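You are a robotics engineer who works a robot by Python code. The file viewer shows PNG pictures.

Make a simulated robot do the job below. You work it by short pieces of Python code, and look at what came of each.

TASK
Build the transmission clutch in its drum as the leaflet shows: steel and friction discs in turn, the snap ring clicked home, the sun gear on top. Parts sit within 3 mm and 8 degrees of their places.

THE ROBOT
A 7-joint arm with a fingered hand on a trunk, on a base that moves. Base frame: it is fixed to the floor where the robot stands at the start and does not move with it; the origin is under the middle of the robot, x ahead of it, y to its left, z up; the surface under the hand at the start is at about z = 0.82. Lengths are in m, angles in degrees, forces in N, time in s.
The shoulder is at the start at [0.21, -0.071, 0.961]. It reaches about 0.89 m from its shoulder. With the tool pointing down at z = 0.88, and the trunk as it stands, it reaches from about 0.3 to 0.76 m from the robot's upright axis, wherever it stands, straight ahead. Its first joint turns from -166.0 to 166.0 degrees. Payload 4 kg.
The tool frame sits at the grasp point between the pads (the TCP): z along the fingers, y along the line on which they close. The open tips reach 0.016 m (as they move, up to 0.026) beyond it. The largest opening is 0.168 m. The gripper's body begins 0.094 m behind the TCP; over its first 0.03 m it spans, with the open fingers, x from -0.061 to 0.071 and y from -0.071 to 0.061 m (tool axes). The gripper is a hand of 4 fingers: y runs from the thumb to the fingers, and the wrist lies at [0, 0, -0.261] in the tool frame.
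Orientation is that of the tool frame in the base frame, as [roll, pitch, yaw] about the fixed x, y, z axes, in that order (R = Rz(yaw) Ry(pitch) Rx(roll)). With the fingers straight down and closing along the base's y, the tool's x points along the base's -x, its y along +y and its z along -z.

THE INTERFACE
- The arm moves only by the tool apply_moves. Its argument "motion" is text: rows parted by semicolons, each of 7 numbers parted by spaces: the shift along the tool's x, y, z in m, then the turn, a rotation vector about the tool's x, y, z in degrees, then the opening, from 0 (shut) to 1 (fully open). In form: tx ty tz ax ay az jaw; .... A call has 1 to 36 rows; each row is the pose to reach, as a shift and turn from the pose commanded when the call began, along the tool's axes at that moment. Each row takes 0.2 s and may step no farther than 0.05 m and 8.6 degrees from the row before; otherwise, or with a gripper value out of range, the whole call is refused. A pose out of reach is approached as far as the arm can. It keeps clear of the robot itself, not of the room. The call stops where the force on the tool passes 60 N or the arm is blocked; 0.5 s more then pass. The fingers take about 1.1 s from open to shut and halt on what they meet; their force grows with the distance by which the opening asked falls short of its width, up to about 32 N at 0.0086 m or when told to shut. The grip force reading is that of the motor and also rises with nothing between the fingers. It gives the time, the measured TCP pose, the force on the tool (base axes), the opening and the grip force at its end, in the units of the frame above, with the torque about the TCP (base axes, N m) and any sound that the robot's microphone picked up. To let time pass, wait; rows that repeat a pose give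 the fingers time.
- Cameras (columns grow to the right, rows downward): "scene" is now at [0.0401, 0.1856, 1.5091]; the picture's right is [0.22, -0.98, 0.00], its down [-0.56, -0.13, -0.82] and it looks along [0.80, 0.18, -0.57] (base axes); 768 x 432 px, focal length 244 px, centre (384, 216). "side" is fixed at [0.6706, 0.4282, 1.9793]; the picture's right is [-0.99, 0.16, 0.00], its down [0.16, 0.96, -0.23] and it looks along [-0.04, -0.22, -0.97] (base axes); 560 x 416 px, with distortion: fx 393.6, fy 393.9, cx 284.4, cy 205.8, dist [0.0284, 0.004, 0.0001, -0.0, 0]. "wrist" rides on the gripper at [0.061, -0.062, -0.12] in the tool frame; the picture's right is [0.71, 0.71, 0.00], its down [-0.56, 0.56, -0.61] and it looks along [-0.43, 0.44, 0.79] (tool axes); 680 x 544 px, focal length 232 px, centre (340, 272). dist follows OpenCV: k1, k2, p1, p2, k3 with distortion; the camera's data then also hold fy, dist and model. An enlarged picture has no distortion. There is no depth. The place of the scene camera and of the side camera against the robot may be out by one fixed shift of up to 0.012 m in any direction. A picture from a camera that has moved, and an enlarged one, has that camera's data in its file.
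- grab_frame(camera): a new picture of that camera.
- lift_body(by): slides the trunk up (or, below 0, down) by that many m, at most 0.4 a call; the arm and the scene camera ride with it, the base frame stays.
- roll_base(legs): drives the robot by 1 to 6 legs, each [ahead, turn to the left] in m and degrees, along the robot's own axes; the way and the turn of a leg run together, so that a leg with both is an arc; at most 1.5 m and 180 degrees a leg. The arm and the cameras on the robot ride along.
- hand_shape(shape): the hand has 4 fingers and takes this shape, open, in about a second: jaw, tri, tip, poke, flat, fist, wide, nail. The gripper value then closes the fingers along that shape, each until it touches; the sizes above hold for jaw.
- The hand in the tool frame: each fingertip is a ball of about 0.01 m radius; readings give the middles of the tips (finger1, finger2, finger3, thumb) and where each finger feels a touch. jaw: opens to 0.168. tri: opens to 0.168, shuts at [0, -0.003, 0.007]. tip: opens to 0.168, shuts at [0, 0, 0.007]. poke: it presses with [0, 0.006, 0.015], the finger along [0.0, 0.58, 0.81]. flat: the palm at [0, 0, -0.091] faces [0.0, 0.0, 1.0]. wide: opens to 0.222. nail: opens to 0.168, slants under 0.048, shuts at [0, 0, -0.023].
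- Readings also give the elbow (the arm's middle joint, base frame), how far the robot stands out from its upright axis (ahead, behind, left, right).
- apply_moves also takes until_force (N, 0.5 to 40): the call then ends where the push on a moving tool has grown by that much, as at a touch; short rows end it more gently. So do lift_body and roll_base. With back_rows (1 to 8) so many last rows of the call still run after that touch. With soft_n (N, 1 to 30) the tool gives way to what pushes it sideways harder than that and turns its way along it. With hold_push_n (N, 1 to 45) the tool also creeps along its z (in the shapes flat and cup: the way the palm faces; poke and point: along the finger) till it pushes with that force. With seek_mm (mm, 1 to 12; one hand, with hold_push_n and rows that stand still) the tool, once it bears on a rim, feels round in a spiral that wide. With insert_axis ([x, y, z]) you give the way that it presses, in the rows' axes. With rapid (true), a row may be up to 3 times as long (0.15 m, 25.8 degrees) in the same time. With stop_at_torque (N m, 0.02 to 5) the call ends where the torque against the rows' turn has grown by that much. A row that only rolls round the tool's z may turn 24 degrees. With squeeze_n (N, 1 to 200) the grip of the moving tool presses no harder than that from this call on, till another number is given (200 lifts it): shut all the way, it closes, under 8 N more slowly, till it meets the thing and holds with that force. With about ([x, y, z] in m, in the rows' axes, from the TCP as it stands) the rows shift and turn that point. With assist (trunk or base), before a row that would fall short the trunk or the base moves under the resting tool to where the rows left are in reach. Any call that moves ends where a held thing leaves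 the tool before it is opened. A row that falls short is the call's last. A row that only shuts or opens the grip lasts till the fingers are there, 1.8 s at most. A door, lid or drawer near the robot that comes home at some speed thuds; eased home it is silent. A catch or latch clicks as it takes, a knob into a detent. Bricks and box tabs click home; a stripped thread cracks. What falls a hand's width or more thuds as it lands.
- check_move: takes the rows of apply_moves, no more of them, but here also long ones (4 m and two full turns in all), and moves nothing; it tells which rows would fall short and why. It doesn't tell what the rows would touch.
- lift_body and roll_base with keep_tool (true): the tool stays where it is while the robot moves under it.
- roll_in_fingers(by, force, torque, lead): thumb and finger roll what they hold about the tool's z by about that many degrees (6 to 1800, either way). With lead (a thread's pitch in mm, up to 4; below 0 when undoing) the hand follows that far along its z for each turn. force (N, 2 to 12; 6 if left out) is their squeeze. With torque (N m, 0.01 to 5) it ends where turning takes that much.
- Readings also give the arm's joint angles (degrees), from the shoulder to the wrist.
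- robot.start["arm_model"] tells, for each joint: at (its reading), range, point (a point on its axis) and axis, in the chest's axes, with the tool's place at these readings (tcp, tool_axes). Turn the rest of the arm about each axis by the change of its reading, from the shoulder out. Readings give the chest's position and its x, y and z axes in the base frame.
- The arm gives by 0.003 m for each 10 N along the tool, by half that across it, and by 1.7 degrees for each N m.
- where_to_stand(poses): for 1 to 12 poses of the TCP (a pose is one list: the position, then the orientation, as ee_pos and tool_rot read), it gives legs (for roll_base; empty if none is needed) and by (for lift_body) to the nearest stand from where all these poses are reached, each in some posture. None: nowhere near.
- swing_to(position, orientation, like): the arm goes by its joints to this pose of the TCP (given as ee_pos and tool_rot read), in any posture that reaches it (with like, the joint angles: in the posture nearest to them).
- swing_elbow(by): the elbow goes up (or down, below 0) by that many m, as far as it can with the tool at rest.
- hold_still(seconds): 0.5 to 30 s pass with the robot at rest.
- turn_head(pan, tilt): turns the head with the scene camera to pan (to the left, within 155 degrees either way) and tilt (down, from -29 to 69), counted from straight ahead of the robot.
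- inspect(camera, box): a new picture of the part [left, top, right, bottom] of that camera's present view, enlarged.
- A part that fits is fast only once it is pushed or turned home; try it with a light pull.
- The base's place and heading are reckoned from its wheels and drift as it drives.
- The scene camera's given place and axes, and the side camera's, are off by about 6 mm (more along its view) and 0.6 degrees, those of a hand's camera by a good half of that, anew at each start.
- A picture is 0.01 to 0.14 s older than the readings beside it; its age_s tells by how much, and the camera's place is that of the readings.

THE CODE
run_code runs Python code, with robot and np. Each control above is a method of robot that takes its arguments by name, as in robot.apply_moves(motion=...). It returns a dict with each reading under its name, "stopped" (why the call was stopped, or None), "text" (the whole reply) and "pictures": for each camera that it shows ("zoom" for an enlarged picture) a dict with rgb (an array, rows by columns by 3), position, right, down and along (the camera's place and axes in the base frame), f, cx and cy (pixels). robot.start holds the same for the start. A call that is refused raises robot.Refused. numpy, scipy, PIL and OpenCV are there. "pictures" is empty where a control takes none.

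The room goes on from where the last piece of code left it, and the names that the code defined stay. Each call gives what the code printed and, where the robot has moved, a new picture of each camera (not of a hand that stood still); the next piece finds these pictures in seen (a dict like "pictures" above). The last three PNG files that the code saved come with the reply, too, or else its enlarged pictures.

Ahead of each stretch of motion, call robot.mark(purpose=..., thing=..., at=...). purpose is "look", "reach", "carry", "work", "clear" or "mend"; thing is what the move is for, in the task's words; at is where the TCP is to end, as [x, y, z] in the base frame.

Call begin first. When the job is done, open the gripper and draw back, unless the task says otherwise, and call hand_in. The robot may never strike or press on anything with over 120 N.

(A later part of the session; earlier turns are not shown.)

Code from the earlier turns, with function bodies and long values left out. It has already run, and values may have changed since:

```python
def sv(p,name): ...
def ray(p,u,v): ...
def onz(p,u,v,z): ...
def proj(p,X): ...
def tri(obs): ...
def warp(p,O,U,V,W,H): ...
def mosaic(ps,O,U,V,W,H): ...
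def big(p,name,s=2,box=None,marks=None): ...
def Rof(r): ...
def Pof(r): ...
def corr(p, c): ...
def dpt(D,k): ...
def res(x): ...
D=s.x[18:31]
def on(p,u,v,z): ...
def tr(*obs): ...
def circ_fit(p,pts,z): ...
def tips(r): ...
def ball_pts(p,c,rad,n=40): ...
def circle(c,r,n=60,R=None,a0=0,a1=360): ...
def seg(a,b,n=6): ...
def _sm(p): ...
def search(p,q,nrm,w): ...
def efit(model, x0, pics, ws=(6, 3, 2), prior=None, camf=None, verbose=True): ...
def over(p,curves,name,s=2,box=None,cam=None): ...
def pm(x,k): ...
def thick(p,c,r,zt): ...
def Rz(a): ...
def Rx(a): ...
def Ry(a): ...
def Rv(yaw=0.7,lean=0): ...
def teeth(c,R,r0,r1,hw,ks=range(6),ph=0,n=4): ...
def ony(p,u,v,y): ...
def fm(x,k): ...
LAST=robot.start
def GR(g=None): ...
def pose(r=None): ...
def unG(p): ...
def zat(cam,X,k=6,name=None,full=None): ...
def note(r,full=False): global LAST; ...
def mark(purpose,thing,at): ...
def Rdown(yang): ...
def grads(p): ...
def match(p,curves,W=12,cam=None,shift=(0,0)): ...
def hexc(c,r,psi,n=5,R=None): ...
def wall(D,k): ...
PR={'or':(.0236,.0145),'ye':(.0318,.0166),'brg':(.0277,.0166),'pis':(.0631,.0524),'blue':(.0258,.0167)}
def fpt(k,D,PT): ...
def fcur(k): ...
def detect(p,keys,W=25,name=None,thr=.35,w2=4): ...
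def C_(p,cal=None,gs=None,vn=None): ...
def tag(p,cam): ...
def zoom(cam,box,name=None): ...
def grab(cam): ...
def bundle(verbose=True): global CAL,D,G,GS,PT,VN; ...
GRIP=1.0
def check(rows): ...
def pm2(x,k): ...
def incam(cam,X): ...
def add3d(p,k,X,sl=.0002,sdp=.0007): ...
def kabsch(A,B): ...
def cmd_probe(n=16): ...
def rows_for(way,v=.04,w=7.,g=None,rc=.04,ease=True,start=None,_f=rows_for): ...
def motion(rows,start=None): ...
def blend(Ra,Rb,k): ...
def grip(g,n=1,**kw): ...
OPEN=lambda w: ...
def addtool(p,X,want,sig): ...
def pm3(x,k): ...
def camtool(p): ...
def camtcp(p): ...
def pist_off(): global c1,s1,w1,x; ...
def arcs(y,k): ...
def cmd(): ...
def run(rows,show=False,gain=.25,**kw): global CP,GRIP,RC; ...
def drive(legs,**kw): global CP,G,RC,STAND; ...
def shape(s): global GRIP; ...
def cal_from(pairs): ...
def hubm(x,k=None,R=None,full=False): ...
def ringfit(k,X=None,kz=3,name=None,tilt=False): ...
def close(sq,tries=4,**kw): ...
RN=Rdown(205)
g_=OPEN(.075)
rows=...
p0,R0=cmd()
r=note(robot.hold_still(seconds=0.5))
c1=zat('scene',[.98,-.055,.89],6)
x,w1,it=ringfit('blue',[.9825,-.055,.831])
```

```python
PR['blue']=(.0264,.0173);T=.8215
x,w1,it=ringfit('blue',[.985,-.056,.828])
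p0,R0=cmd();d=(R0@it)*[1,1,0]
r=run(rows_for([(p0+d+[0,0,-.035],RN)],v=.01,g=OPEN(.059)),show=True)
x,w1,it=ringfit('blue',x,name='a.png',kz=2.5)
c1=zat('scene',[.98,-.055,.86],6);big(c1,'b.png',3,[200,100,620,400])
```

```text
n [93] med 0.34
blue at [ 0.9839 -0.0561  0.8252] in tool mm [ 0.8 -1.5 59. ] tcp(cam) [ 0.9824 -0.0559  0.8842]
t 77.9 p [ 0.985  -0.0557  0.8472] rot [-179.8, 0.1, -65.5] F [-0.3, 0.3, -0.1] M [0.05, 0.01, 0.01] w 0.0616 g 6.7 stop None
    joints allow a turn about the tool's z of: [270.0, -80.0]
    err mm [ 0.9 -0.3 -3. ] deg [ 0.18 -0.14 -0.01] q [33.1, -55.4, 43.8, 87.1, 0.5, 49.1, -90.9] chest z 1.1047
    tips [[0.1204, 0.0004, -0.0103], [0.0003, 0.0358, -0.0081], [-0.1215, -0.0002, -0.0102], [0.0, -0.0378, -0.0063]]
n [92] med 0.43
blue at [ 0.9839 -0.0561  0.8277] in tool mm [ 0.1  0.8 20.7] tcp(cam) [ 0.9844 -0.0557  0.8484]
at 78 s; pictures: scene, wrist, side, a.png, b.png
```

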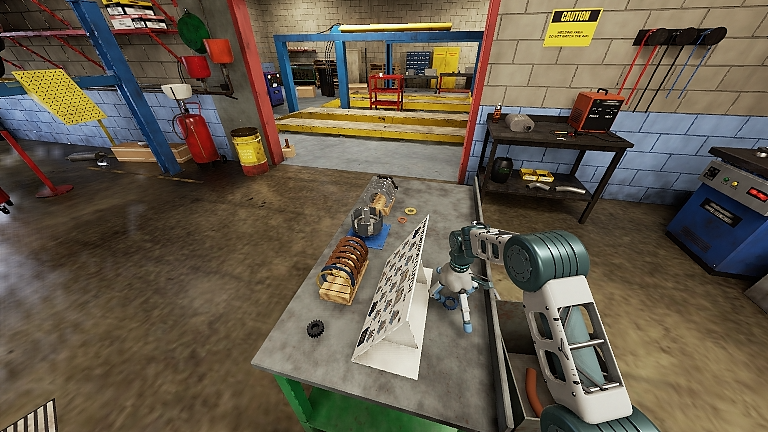

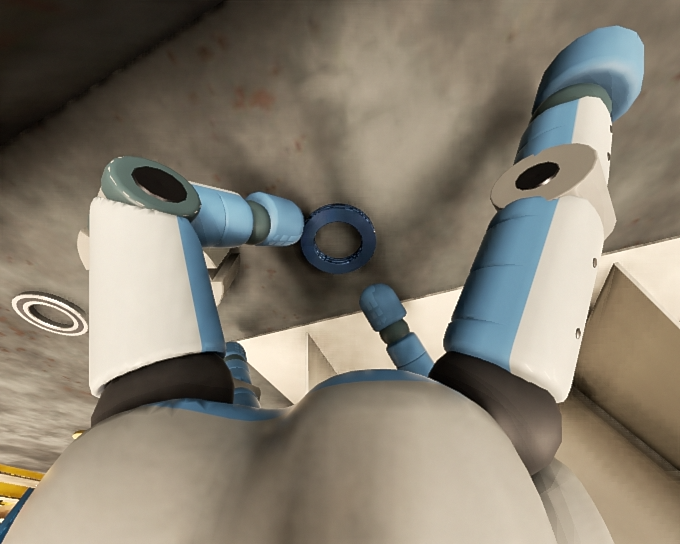

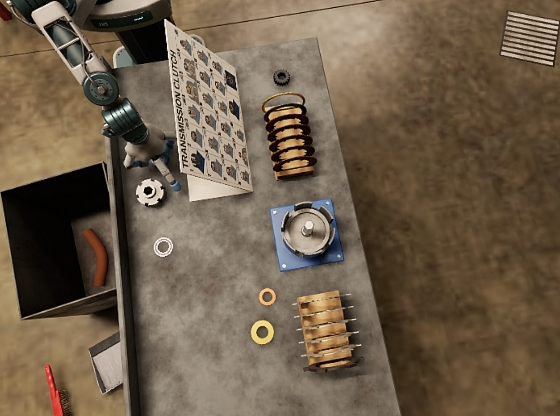

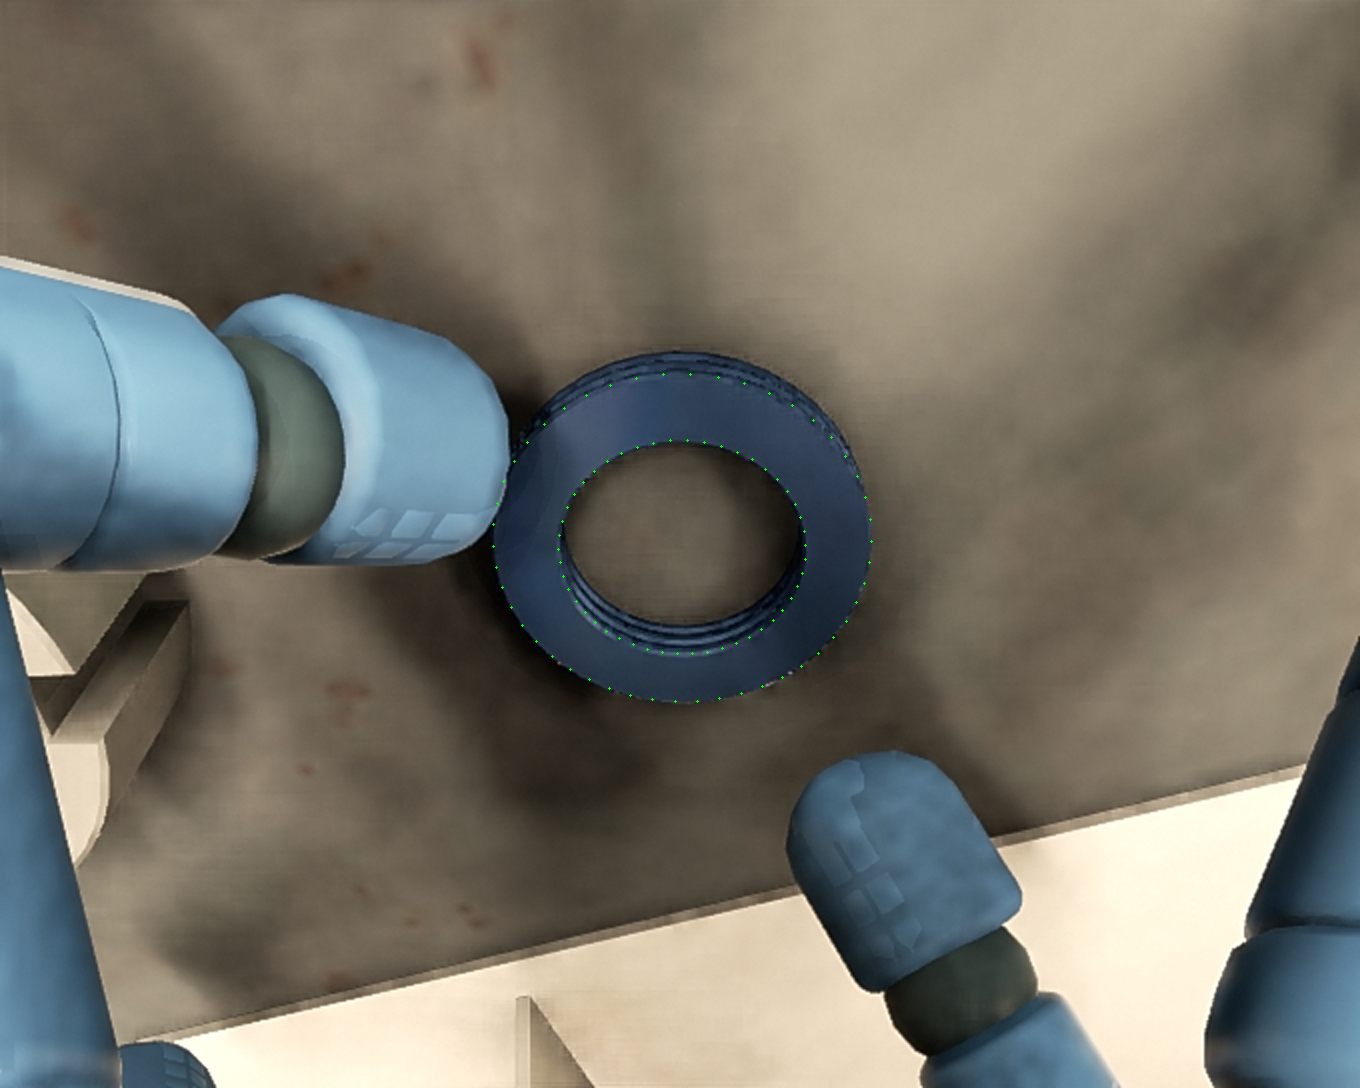

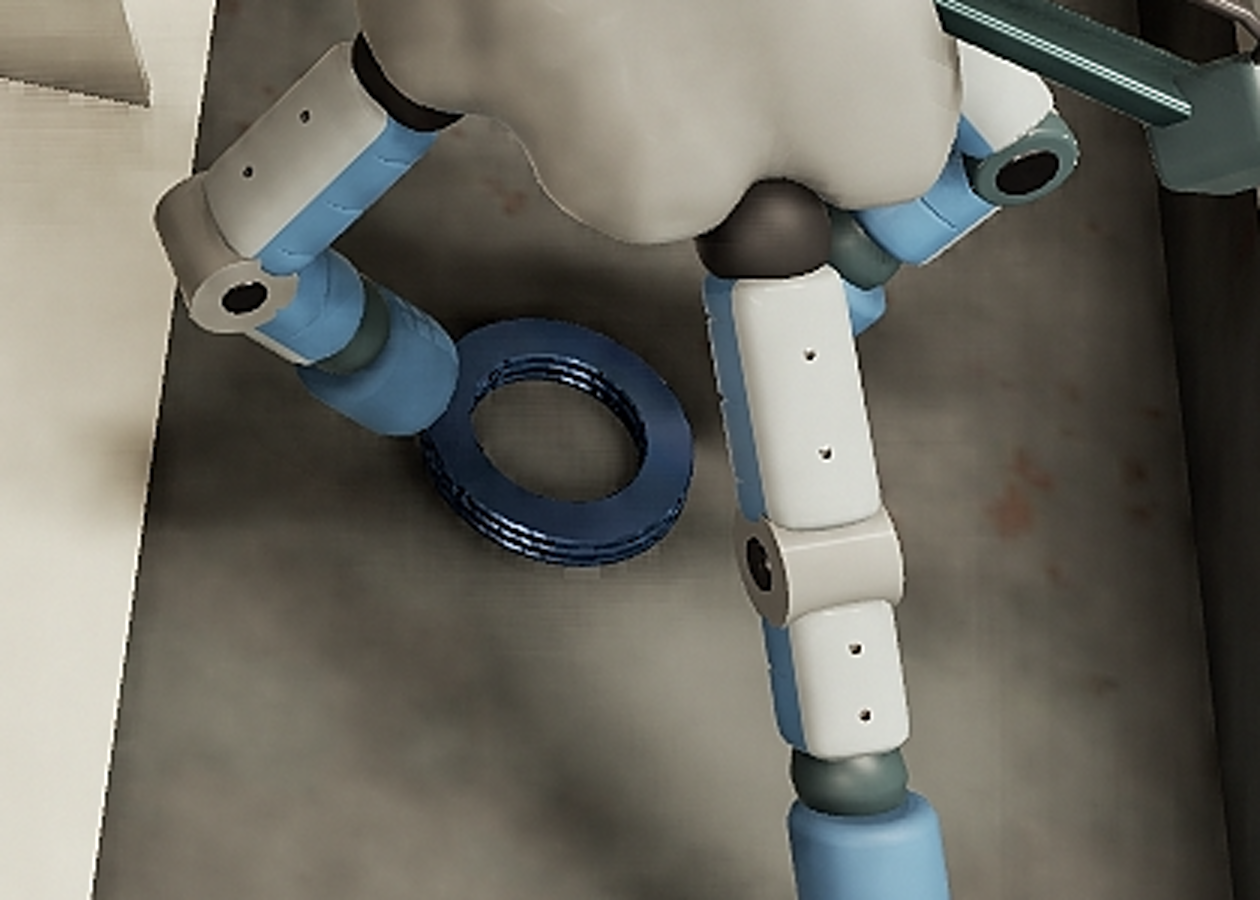

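```python
p0,R0=cmd();d=R0@[0,.001,0]
r=run(rows_for([(p0+d+[0,0,-.013],RN)],v=.007),show=True)
x,w1,it=ringfit('blue',x,kz=2.5)
tpn=np.array(r['fingertips']);mid=(tpn[1,1]+tpn[3,1])/2;print('gap',tpn[1,1]-tpn[3,1]-.018,'mid',mid)
```

```text
t 79.1 p [ 0.9846 -0.0553  0.8352] rot [-179.8, 0.1, -65.5] F [0.4, 0.1, 0.1] M [-0.01, 0.02, -0.03] w 0.0589 g 0.1 stop None
    joints allow a turn about the tool's z of: [270.0, -80.0]
    err mm [ 1.2  0.6 -1.2] deg [ 0.18 -0.14 -0.01] q [32.7, -55.0, 45.6, 86.7, 0.5, 47.6, -90.9] chest z 1.1047
    tips [[0.1237, 0.0002, -0.012], [0.0, 0.0384, -0.0087], [-0.1242, -0.0002, -0.0127], [-0.0005, -0.0386, -0.0095]]
n [93] med 0.46
blue at [ 0.9838 -0.0556  0.8281] in tool mm [ 2.  -0.4  7.5] tcp(cam) [ 0.9826 -0.054   0.8356]
gap 0.059 mid -0.00010000000000000286
at 79 s; pictures: scene, wrist, side, 252_zoom.png
```

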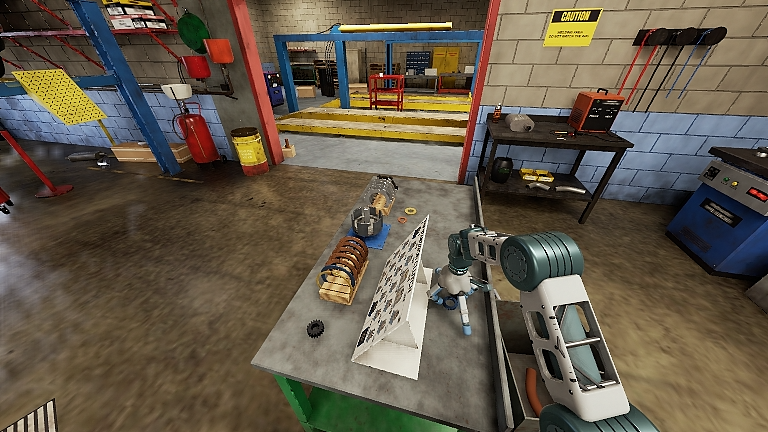

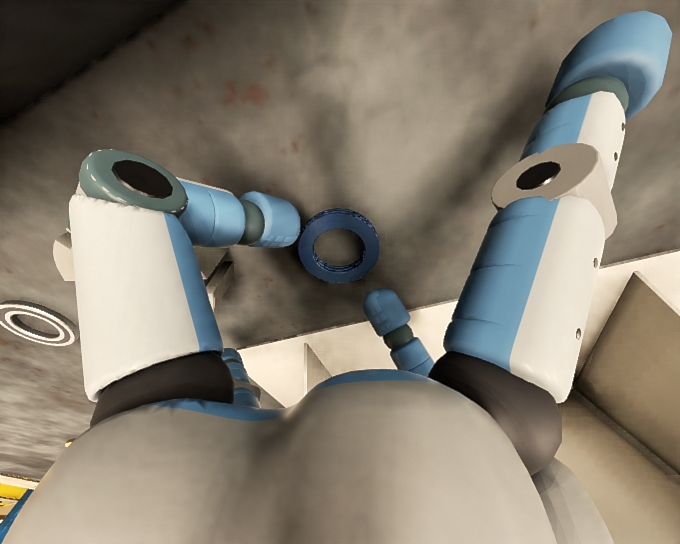

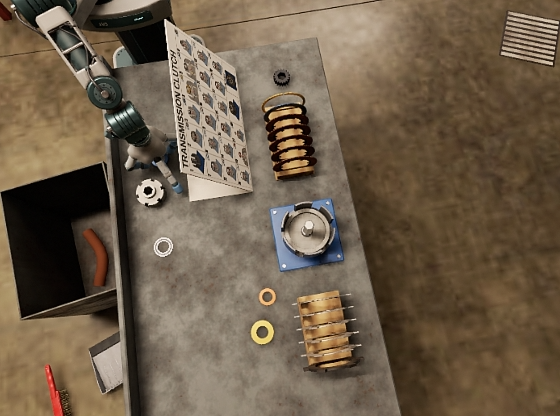

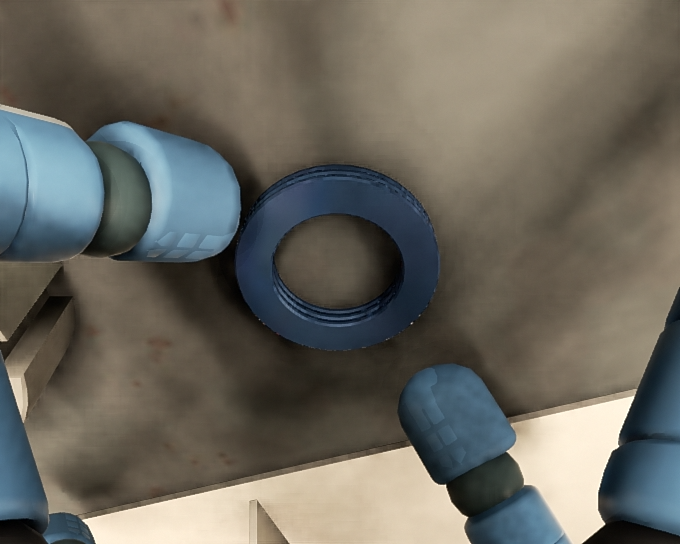

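```python
p0,R0=cmd();d=R0@[.0013,-.0003,0]
r=run([(p0+d+[0,0,-z],R0,GRIP) for z in np.arange(.003,.0241,.003)],until_force=4,show=True)
x,w1,it=ringfit('blue',x,kz=2.5,name='a.png')
```

```text
t 81.1 p [ 0.9845 -0.0568  0.8216] rot [-179.8, 0.1, -65.5] F [-0.1, -0.3, 1.9] M [-0.02, 0.04, 0.0] w 0.0589 g 0.0 stop stopped in row 7: the force on the tool changed by as much as was asked; the commanded pose now lies on the row's line, as far along as the tool got
    touch: [-, [0.0009, 0.0381, 0.0007], -, -]
    joints allow a turn about the tool's z of: [270.0, -80.0]
    stopped in row 7: the force on the tool changed by as much as was asked; the commanded pose now lies on the row's line, as far along as the tool got
    err mm [-0.  -0.   9.5] deg [ 0.13 -0.1  -0.01] q [32.8, -55.0, 47.1, 87.3, 0.4, 45.5, -90.9] chest z 1.1046
    tips [[0.1237, 0.0002, -0.012], [0.0004, 0.0389, -0.0108], [-0.1242, -0.0002, -0.0127], [-0.0005, -0.0386, -0.0095]]
n [94] med 0.45
blue at [ 0.9842 -0.0558  0.8284] in tool mm [-0.6 -0.1 -6.7] tcp(cam) [ 0.9844 -0.0564  0.8216]
at 81 s; pictures: scene, wrist, side, a.png
```

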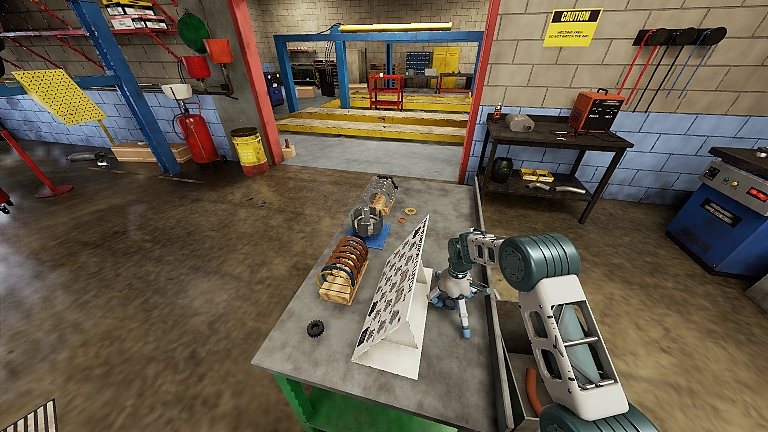

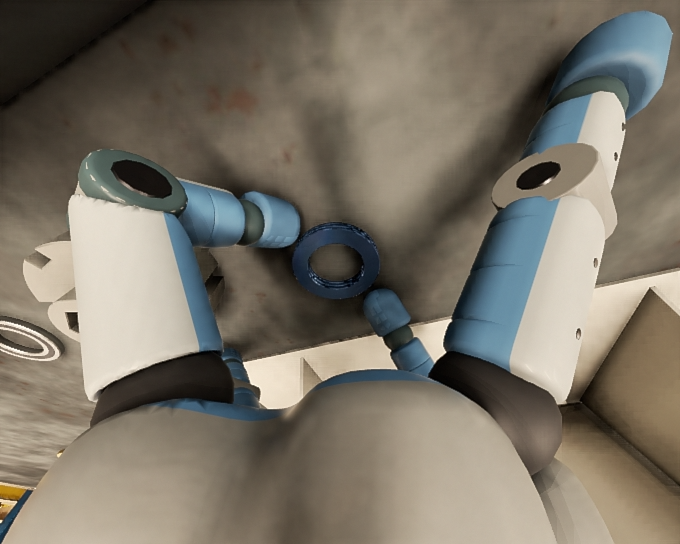

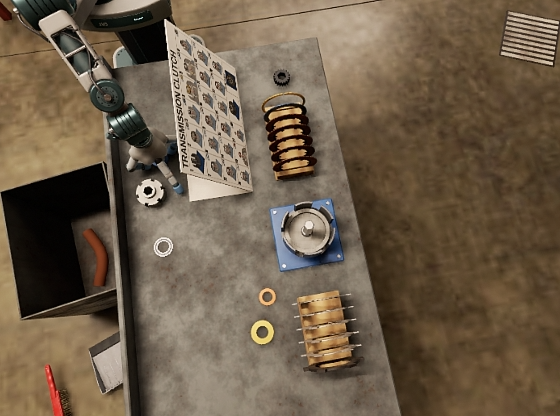

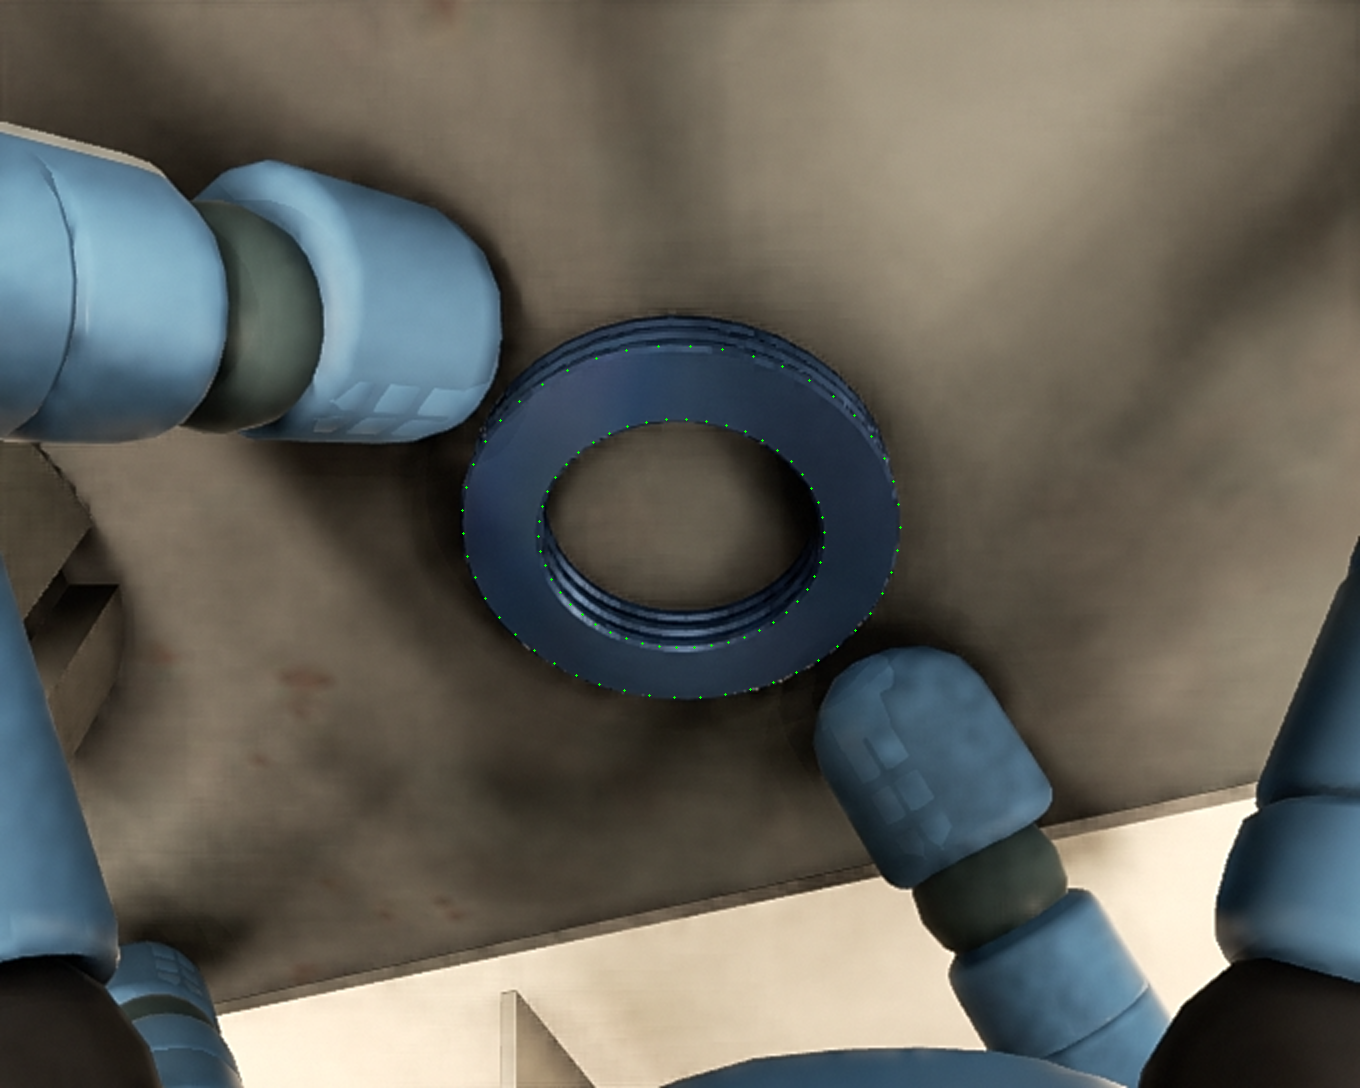

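```python
mark('reach','blue ring',pose()[0]-[0,0,.005])
p0,R0=cmd()
r=run([(p0+[0,0,-.003],R0,GRIP),(p0+[0,0,-.005],R0,0.),(p0+[0,0,-.006],R0,0.)]+[(p0+[0,0,-.006],R0,0.)]*4,squeeze_n=5,show=True,gain=0)
x,w1,it=ringfit('blue',x,kz=2.5,name='a.png',tilt=True)
c1=zat('scene',[.98,-.055,.84],6);big(c1,'b.png',3,[200,100,620,400])
```

```text
t 83.0 p [ 0.9851 -0.0568  0.8164] rot [-179.8, 0.0, -65.5] F [0.5, 0.5, 0.9] M [-0.1, -0.05, 0.01] w 0.0115 g 0.0 stop None
    mean force: [-0.36, 0.41, 1.46]
    touch: [[0.1239, 0.0003, -0.0036], -, [-0.124, -0.0001, -0.0042], -]
    joints allow a turn about the tool's z of: [270.0, -80.0]
    err mm [ 0.6 -0.   0.8] deg [ 0.04 -0.15 -0.01] q [32.7, -55.0, 47.8, 87.4, 0.5, 44.8, -91.0] chest z 1.1047
    tips [[0.1236, 0.0001, -0.013], [-0.0007, 0.0163, -0.0229], [-0.1249, 0.0, -0.0125], [0.0006, -0.0153, -0.023]]
n [47] med 0.49
blue at [ 0.9847 -0.0554  0.8315 -0.0172  0.0008] in tool mm [ -0.7  -1.1 -15. ] tcp(cam) [ 0.9841 -0.0565  0.8165]
at 83 s; pictures: scene, wrist, side, a.png, b.png
```

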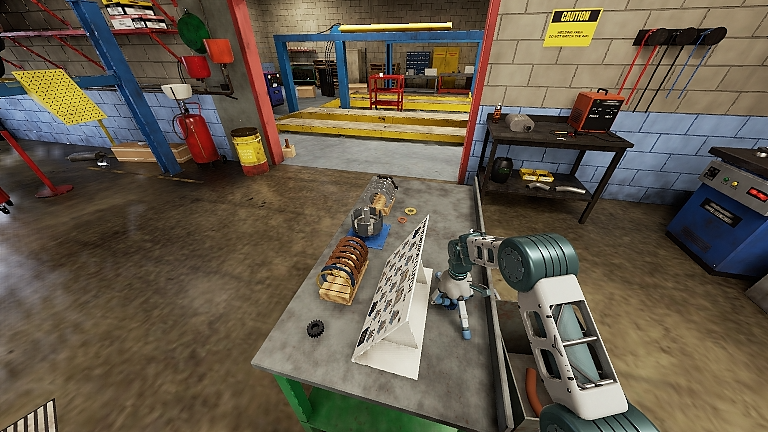

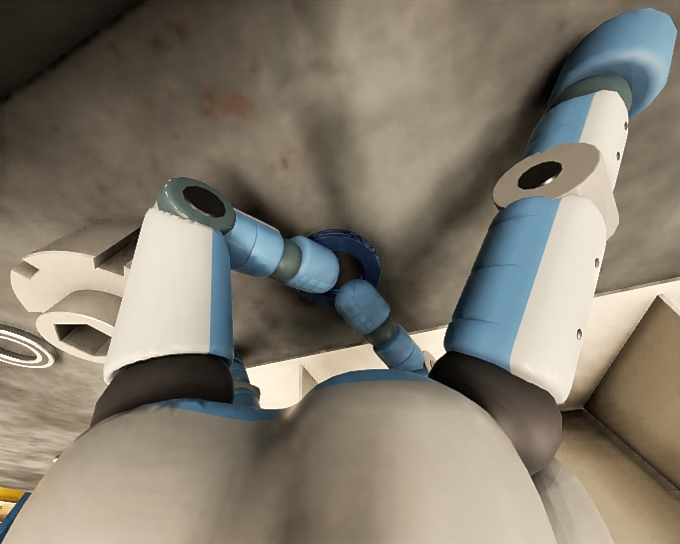

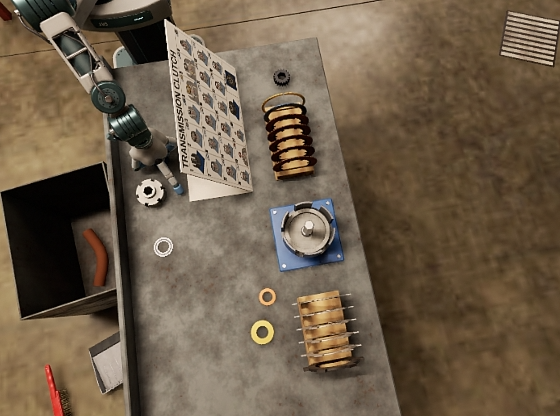

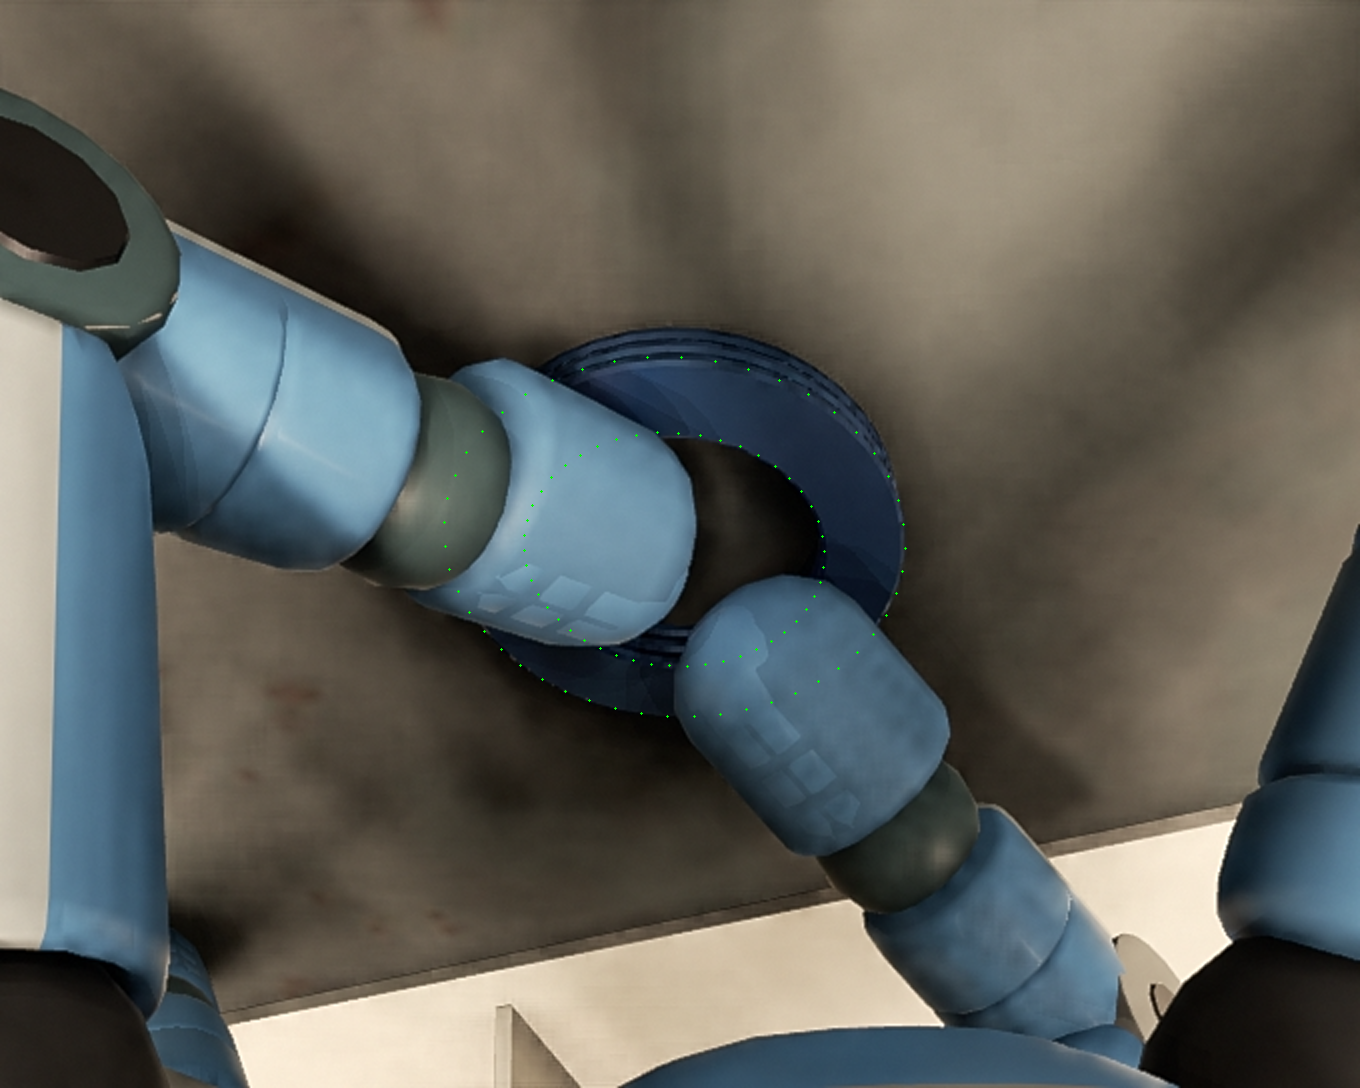

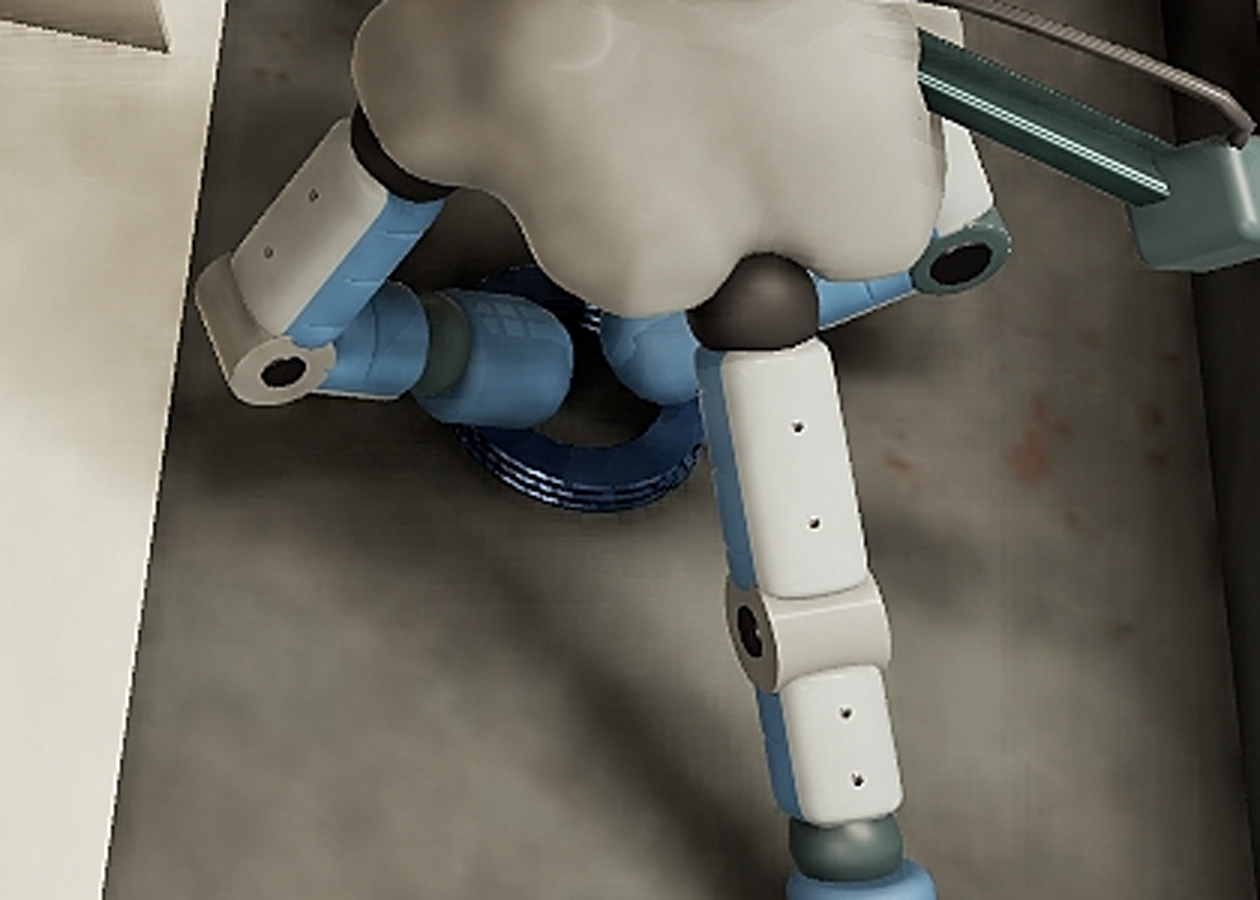

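```python
mark('mend','blue ring',pose()[0]-[0,0,.007])
p0,R0=cmd();d=R0@[-.0004,-.0003,0];g_=OPEN(.052)
r=run([(p0+d,R0,g_)]*3,show=True,gain=0)
p0,R0=cmd()
r=run([(p0+[0,0,-z],R0,g_) for z in (.002,.004,.006,.007,.007)],show=True,gain=0)
x,w1,it=ringfit('blue',[.9842,-.0558,.8284],kz=2.5,name='a.png')
```

```text
t 85.0 p [ 0.9867 -0.0554  0.8191] rot [179.7, 0.2, -65.6] F [1.9, 0.3, 8.8] M [-0.2, 0.28, 0.01] w 0.0518 g 0.0 stop None
    mean force: [2.6, 0.4, 7.85]
    touch: [-, [0.0054, 0.0342, -0.0094], -, -]
    joints allow a turn about the tool's z of: [270.0, -80.0]
    err mm [2.1 0.9 3.5] deg [ 0.01  0.39 -0.11] q [33.1, -54.6, 47.5, 87.3, -0.4, 45.0, -90.9] chest z 1.1047
    tips [[0.1236, 0.0001, -0.013], [0.0004, 0.0358, -0.0188], [-0.1249, 0.0, -0.0125], [0.0001, -0.0361, -0.018]]
t 86.5 p [ 0.9866 -0.0561  0.8151] rot [179.0, 0.4, -65.6] F [3.5, -0.1, 19.0] M [-0.34, 0.62, 0.06] w 0.0518 g 0.0 stop None
    touch: [[0.1247, 0.0, -0.0051], [0.0033, 0.0348, -0.011], -, -]
    joints allow a turn about the tool's z of: [270.0, -80.0]
    err mm [2.  0.2 6.5] deg [-0.1   1.11 -0.1 ] q [33.0, -54.0, 48.1, 86.8, -1.4, 44.8, -90.9] chest z 1.1057
    tips [[0.1247, 0.0001, -0.0124], [0.0007, 0.0343, -0.02], [-0.1249, 0.0, -0.0125], [0.0001, -0.0361, -0.018]]
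n [32] med 0.53
blue at [ 0.9817 -0.0576  0.8266] in tool mm [  1.2   5.5 -10. ] tcp(cam) [ 0.9861 -0.0542  0.8165]
at 87 s; pictures: scene, wrist, side, a.png
```

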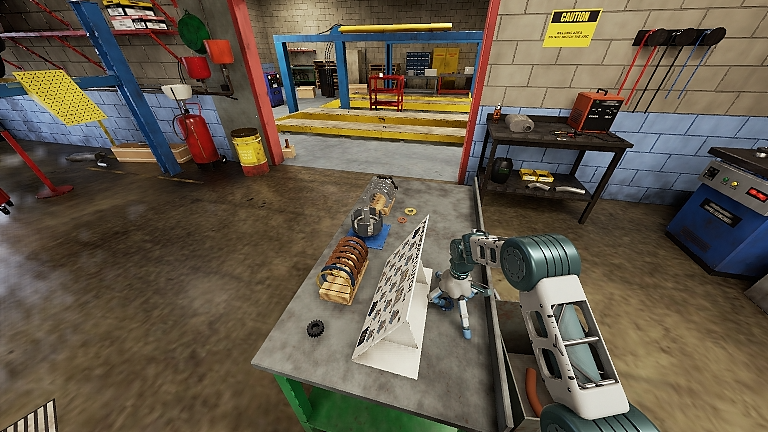

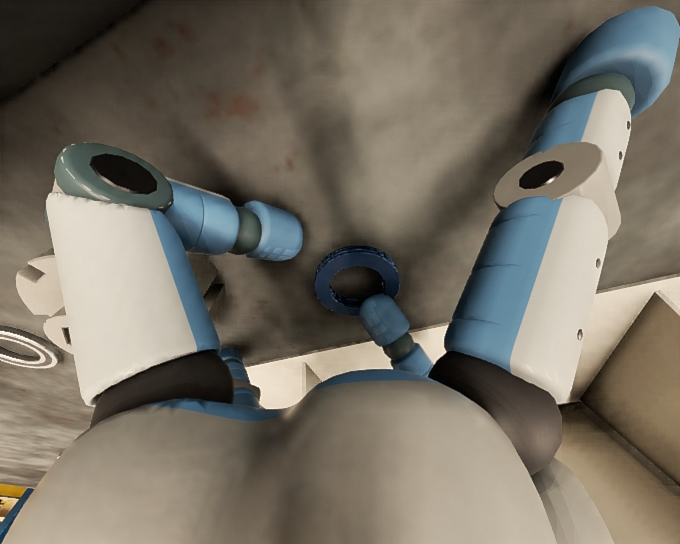

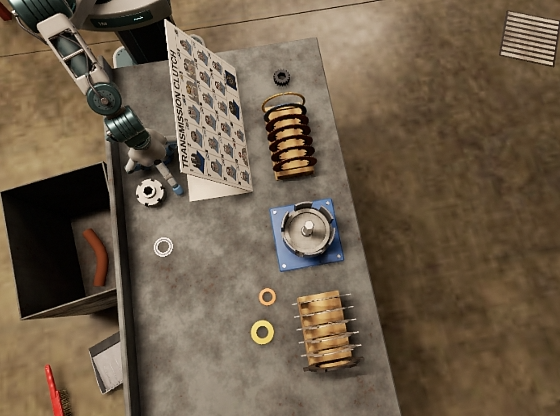

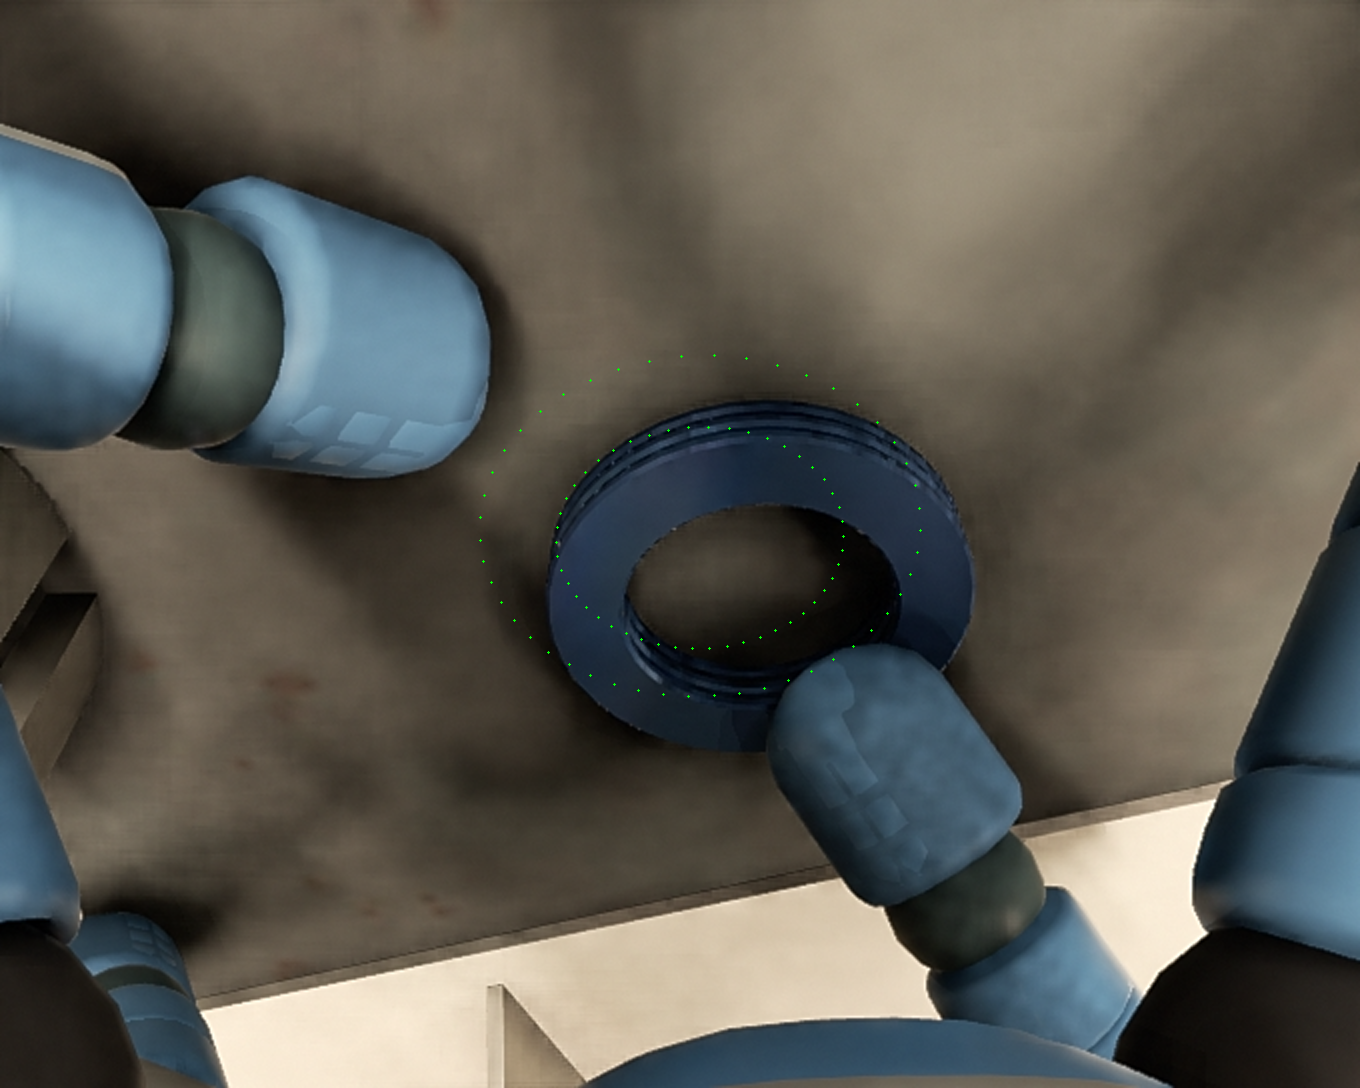

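```python
p0,R0=cmd();P_,R_=camtcp(w1)
xe=on(w1,762/2,595/2,.8284);x=efit(lambda x,_:[circle(x,r,48) for r in PR['blue']],xe,[w1],ws=(8,4,2));print(x)
mark('mend','blue ring',[x[0],x[1],.81])
r=run(rows_for([(p0+[0,0,.016],RN),([x[0],x[1],p0[2]+.019],RN)],v=.008,rc=.005),show=True)
x,w1,it=ringfit('blue',x,kz=2.5,name='a.png')
```

```text
n [46] med 0.48
[ 0.9705 -0.0619  0.8263]
t 88.3 p [ 0.9704 -0.0613  0.8285] rot [-179.8, 0.2, -65.7] F [0.3, -0.1, 0.2] M [0.02, -0.02, -0.01] w 0.0522 g 0.0 stop None
    joints allow a turn about the tool's z of: [270.0, -80.0]
    err mm [-0.1  0.5  0.9] deg [ 0.27 -0.1  -0.21] q [31.6, -55.4, 46.0, 88.0, 0.2, 45.9, -89.2] chest z 1.1046
    tips [[0.1247, 0.0001, -0.0124], [0.0002, 0.0363, -0.0181], [-0.1249, 0.0, -0.0125], [0.0001, -0.0361, -0.018]]
n [11] med 0.4
blue at [ 0.9671 -0.0613  0.8277] in tool mm [-1.   2.8  0.2] tcp(cam) [ 0.9701 -0.061   0.8279]
at 88 s; pictures: scene, wrist, side, a.png
```

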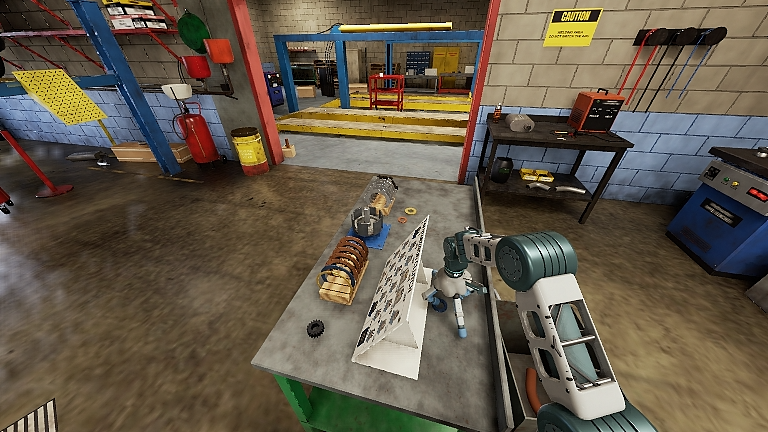

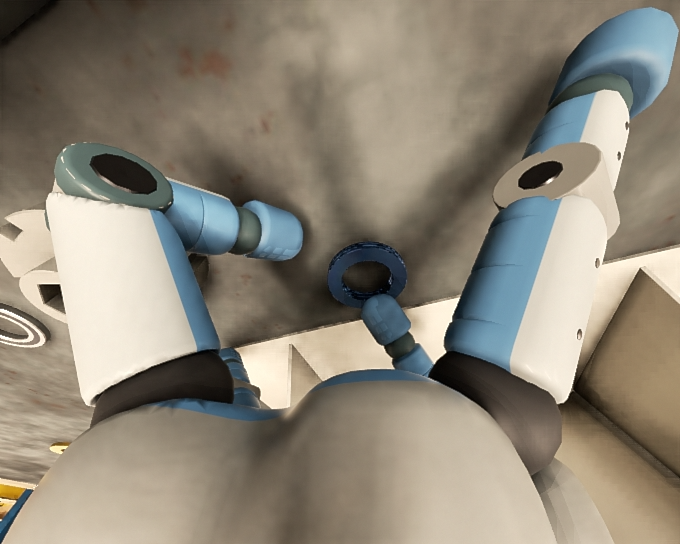

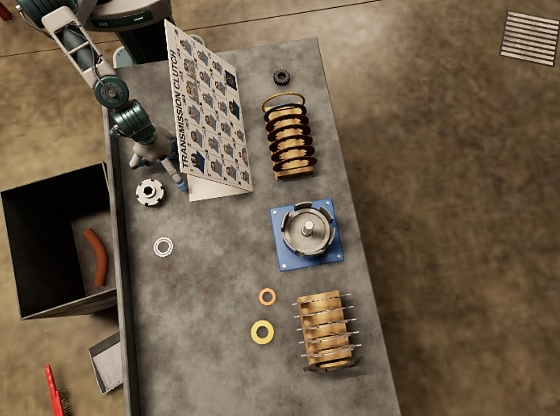

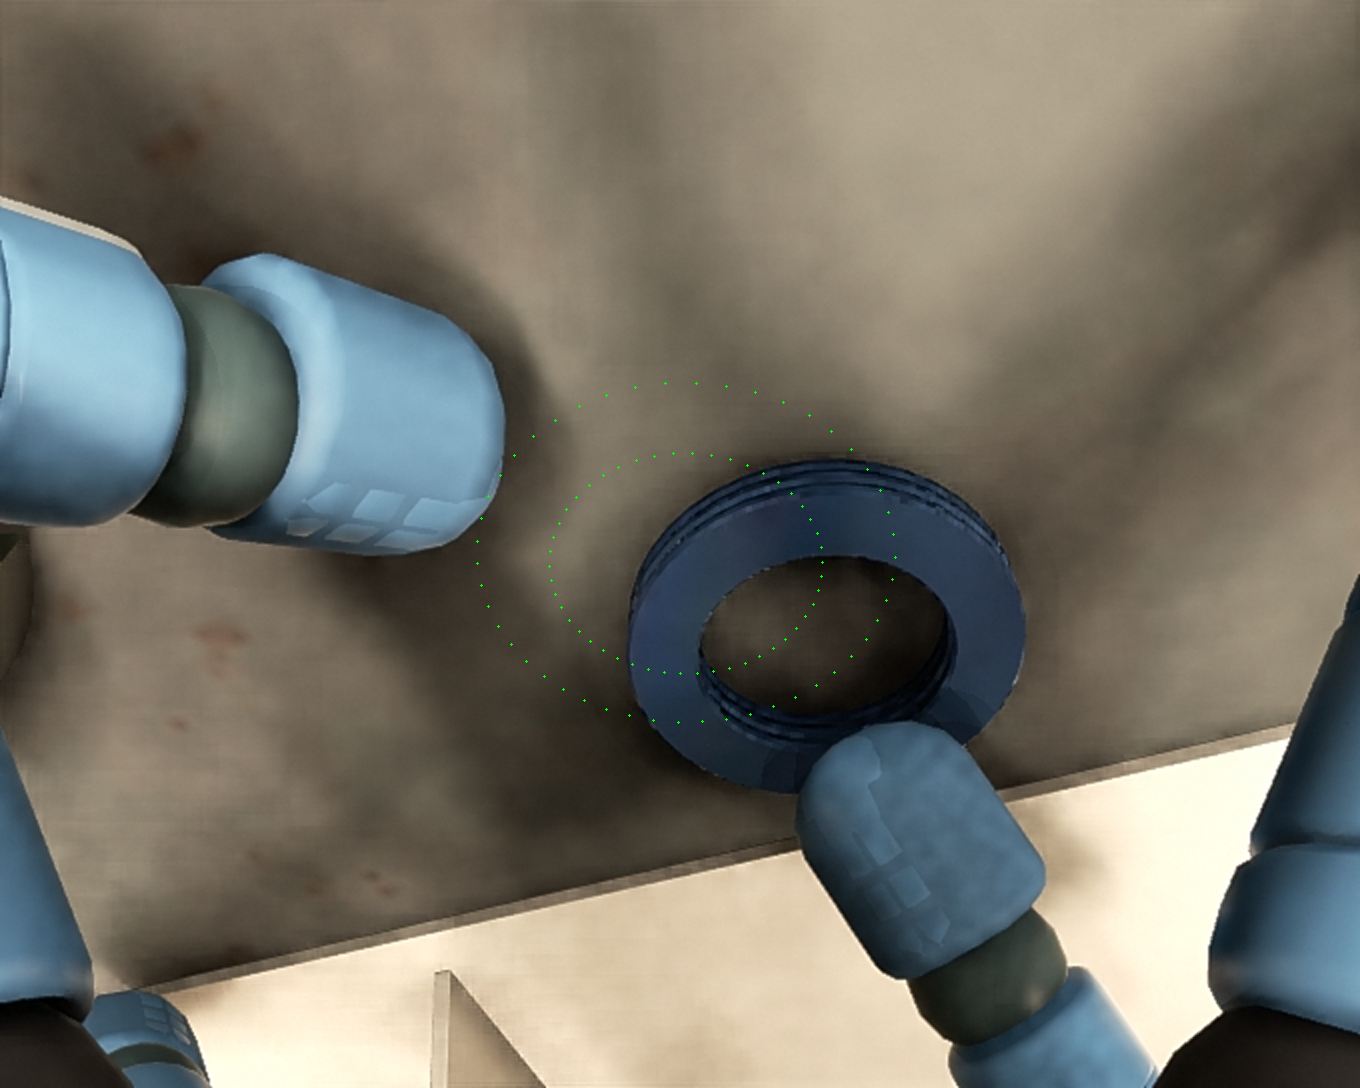

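```python
xe=on(w1,828/2,648/2,.8284);print(xe)
def rm(x,_): 
    R=Rx(x[3]*100)@Ry(x[4]*100);return [circle(x[:3],r,48,R) for r in PR['blue']]
x=efit(rm,np.r_[xe,0,0],[w1],ws=(8,4,2));P_,R_=camtcp(w1);print(x,R_.T@(x[:3]-P_))
over(w1,rm(x,0),'a.png',2)
c1=zat('scene',[.96,-.065,.84],6);over(c1,rm(x,0),'b.png',3,[200,100,620,400])
s1=zat('side',[.96,-.065,.84],6);over(s1,rm(x,0),'c.png',2)
```

```text
[ 0.9494 -0.0749  0.8284]
n [77] med 0.55
[ 0.9473 -0.0741  0.828   0.0068  0.0024] [ 0.0022  0.0262 -0.0002]
at 88 s; pictures: a.png, b.png, c.png
```

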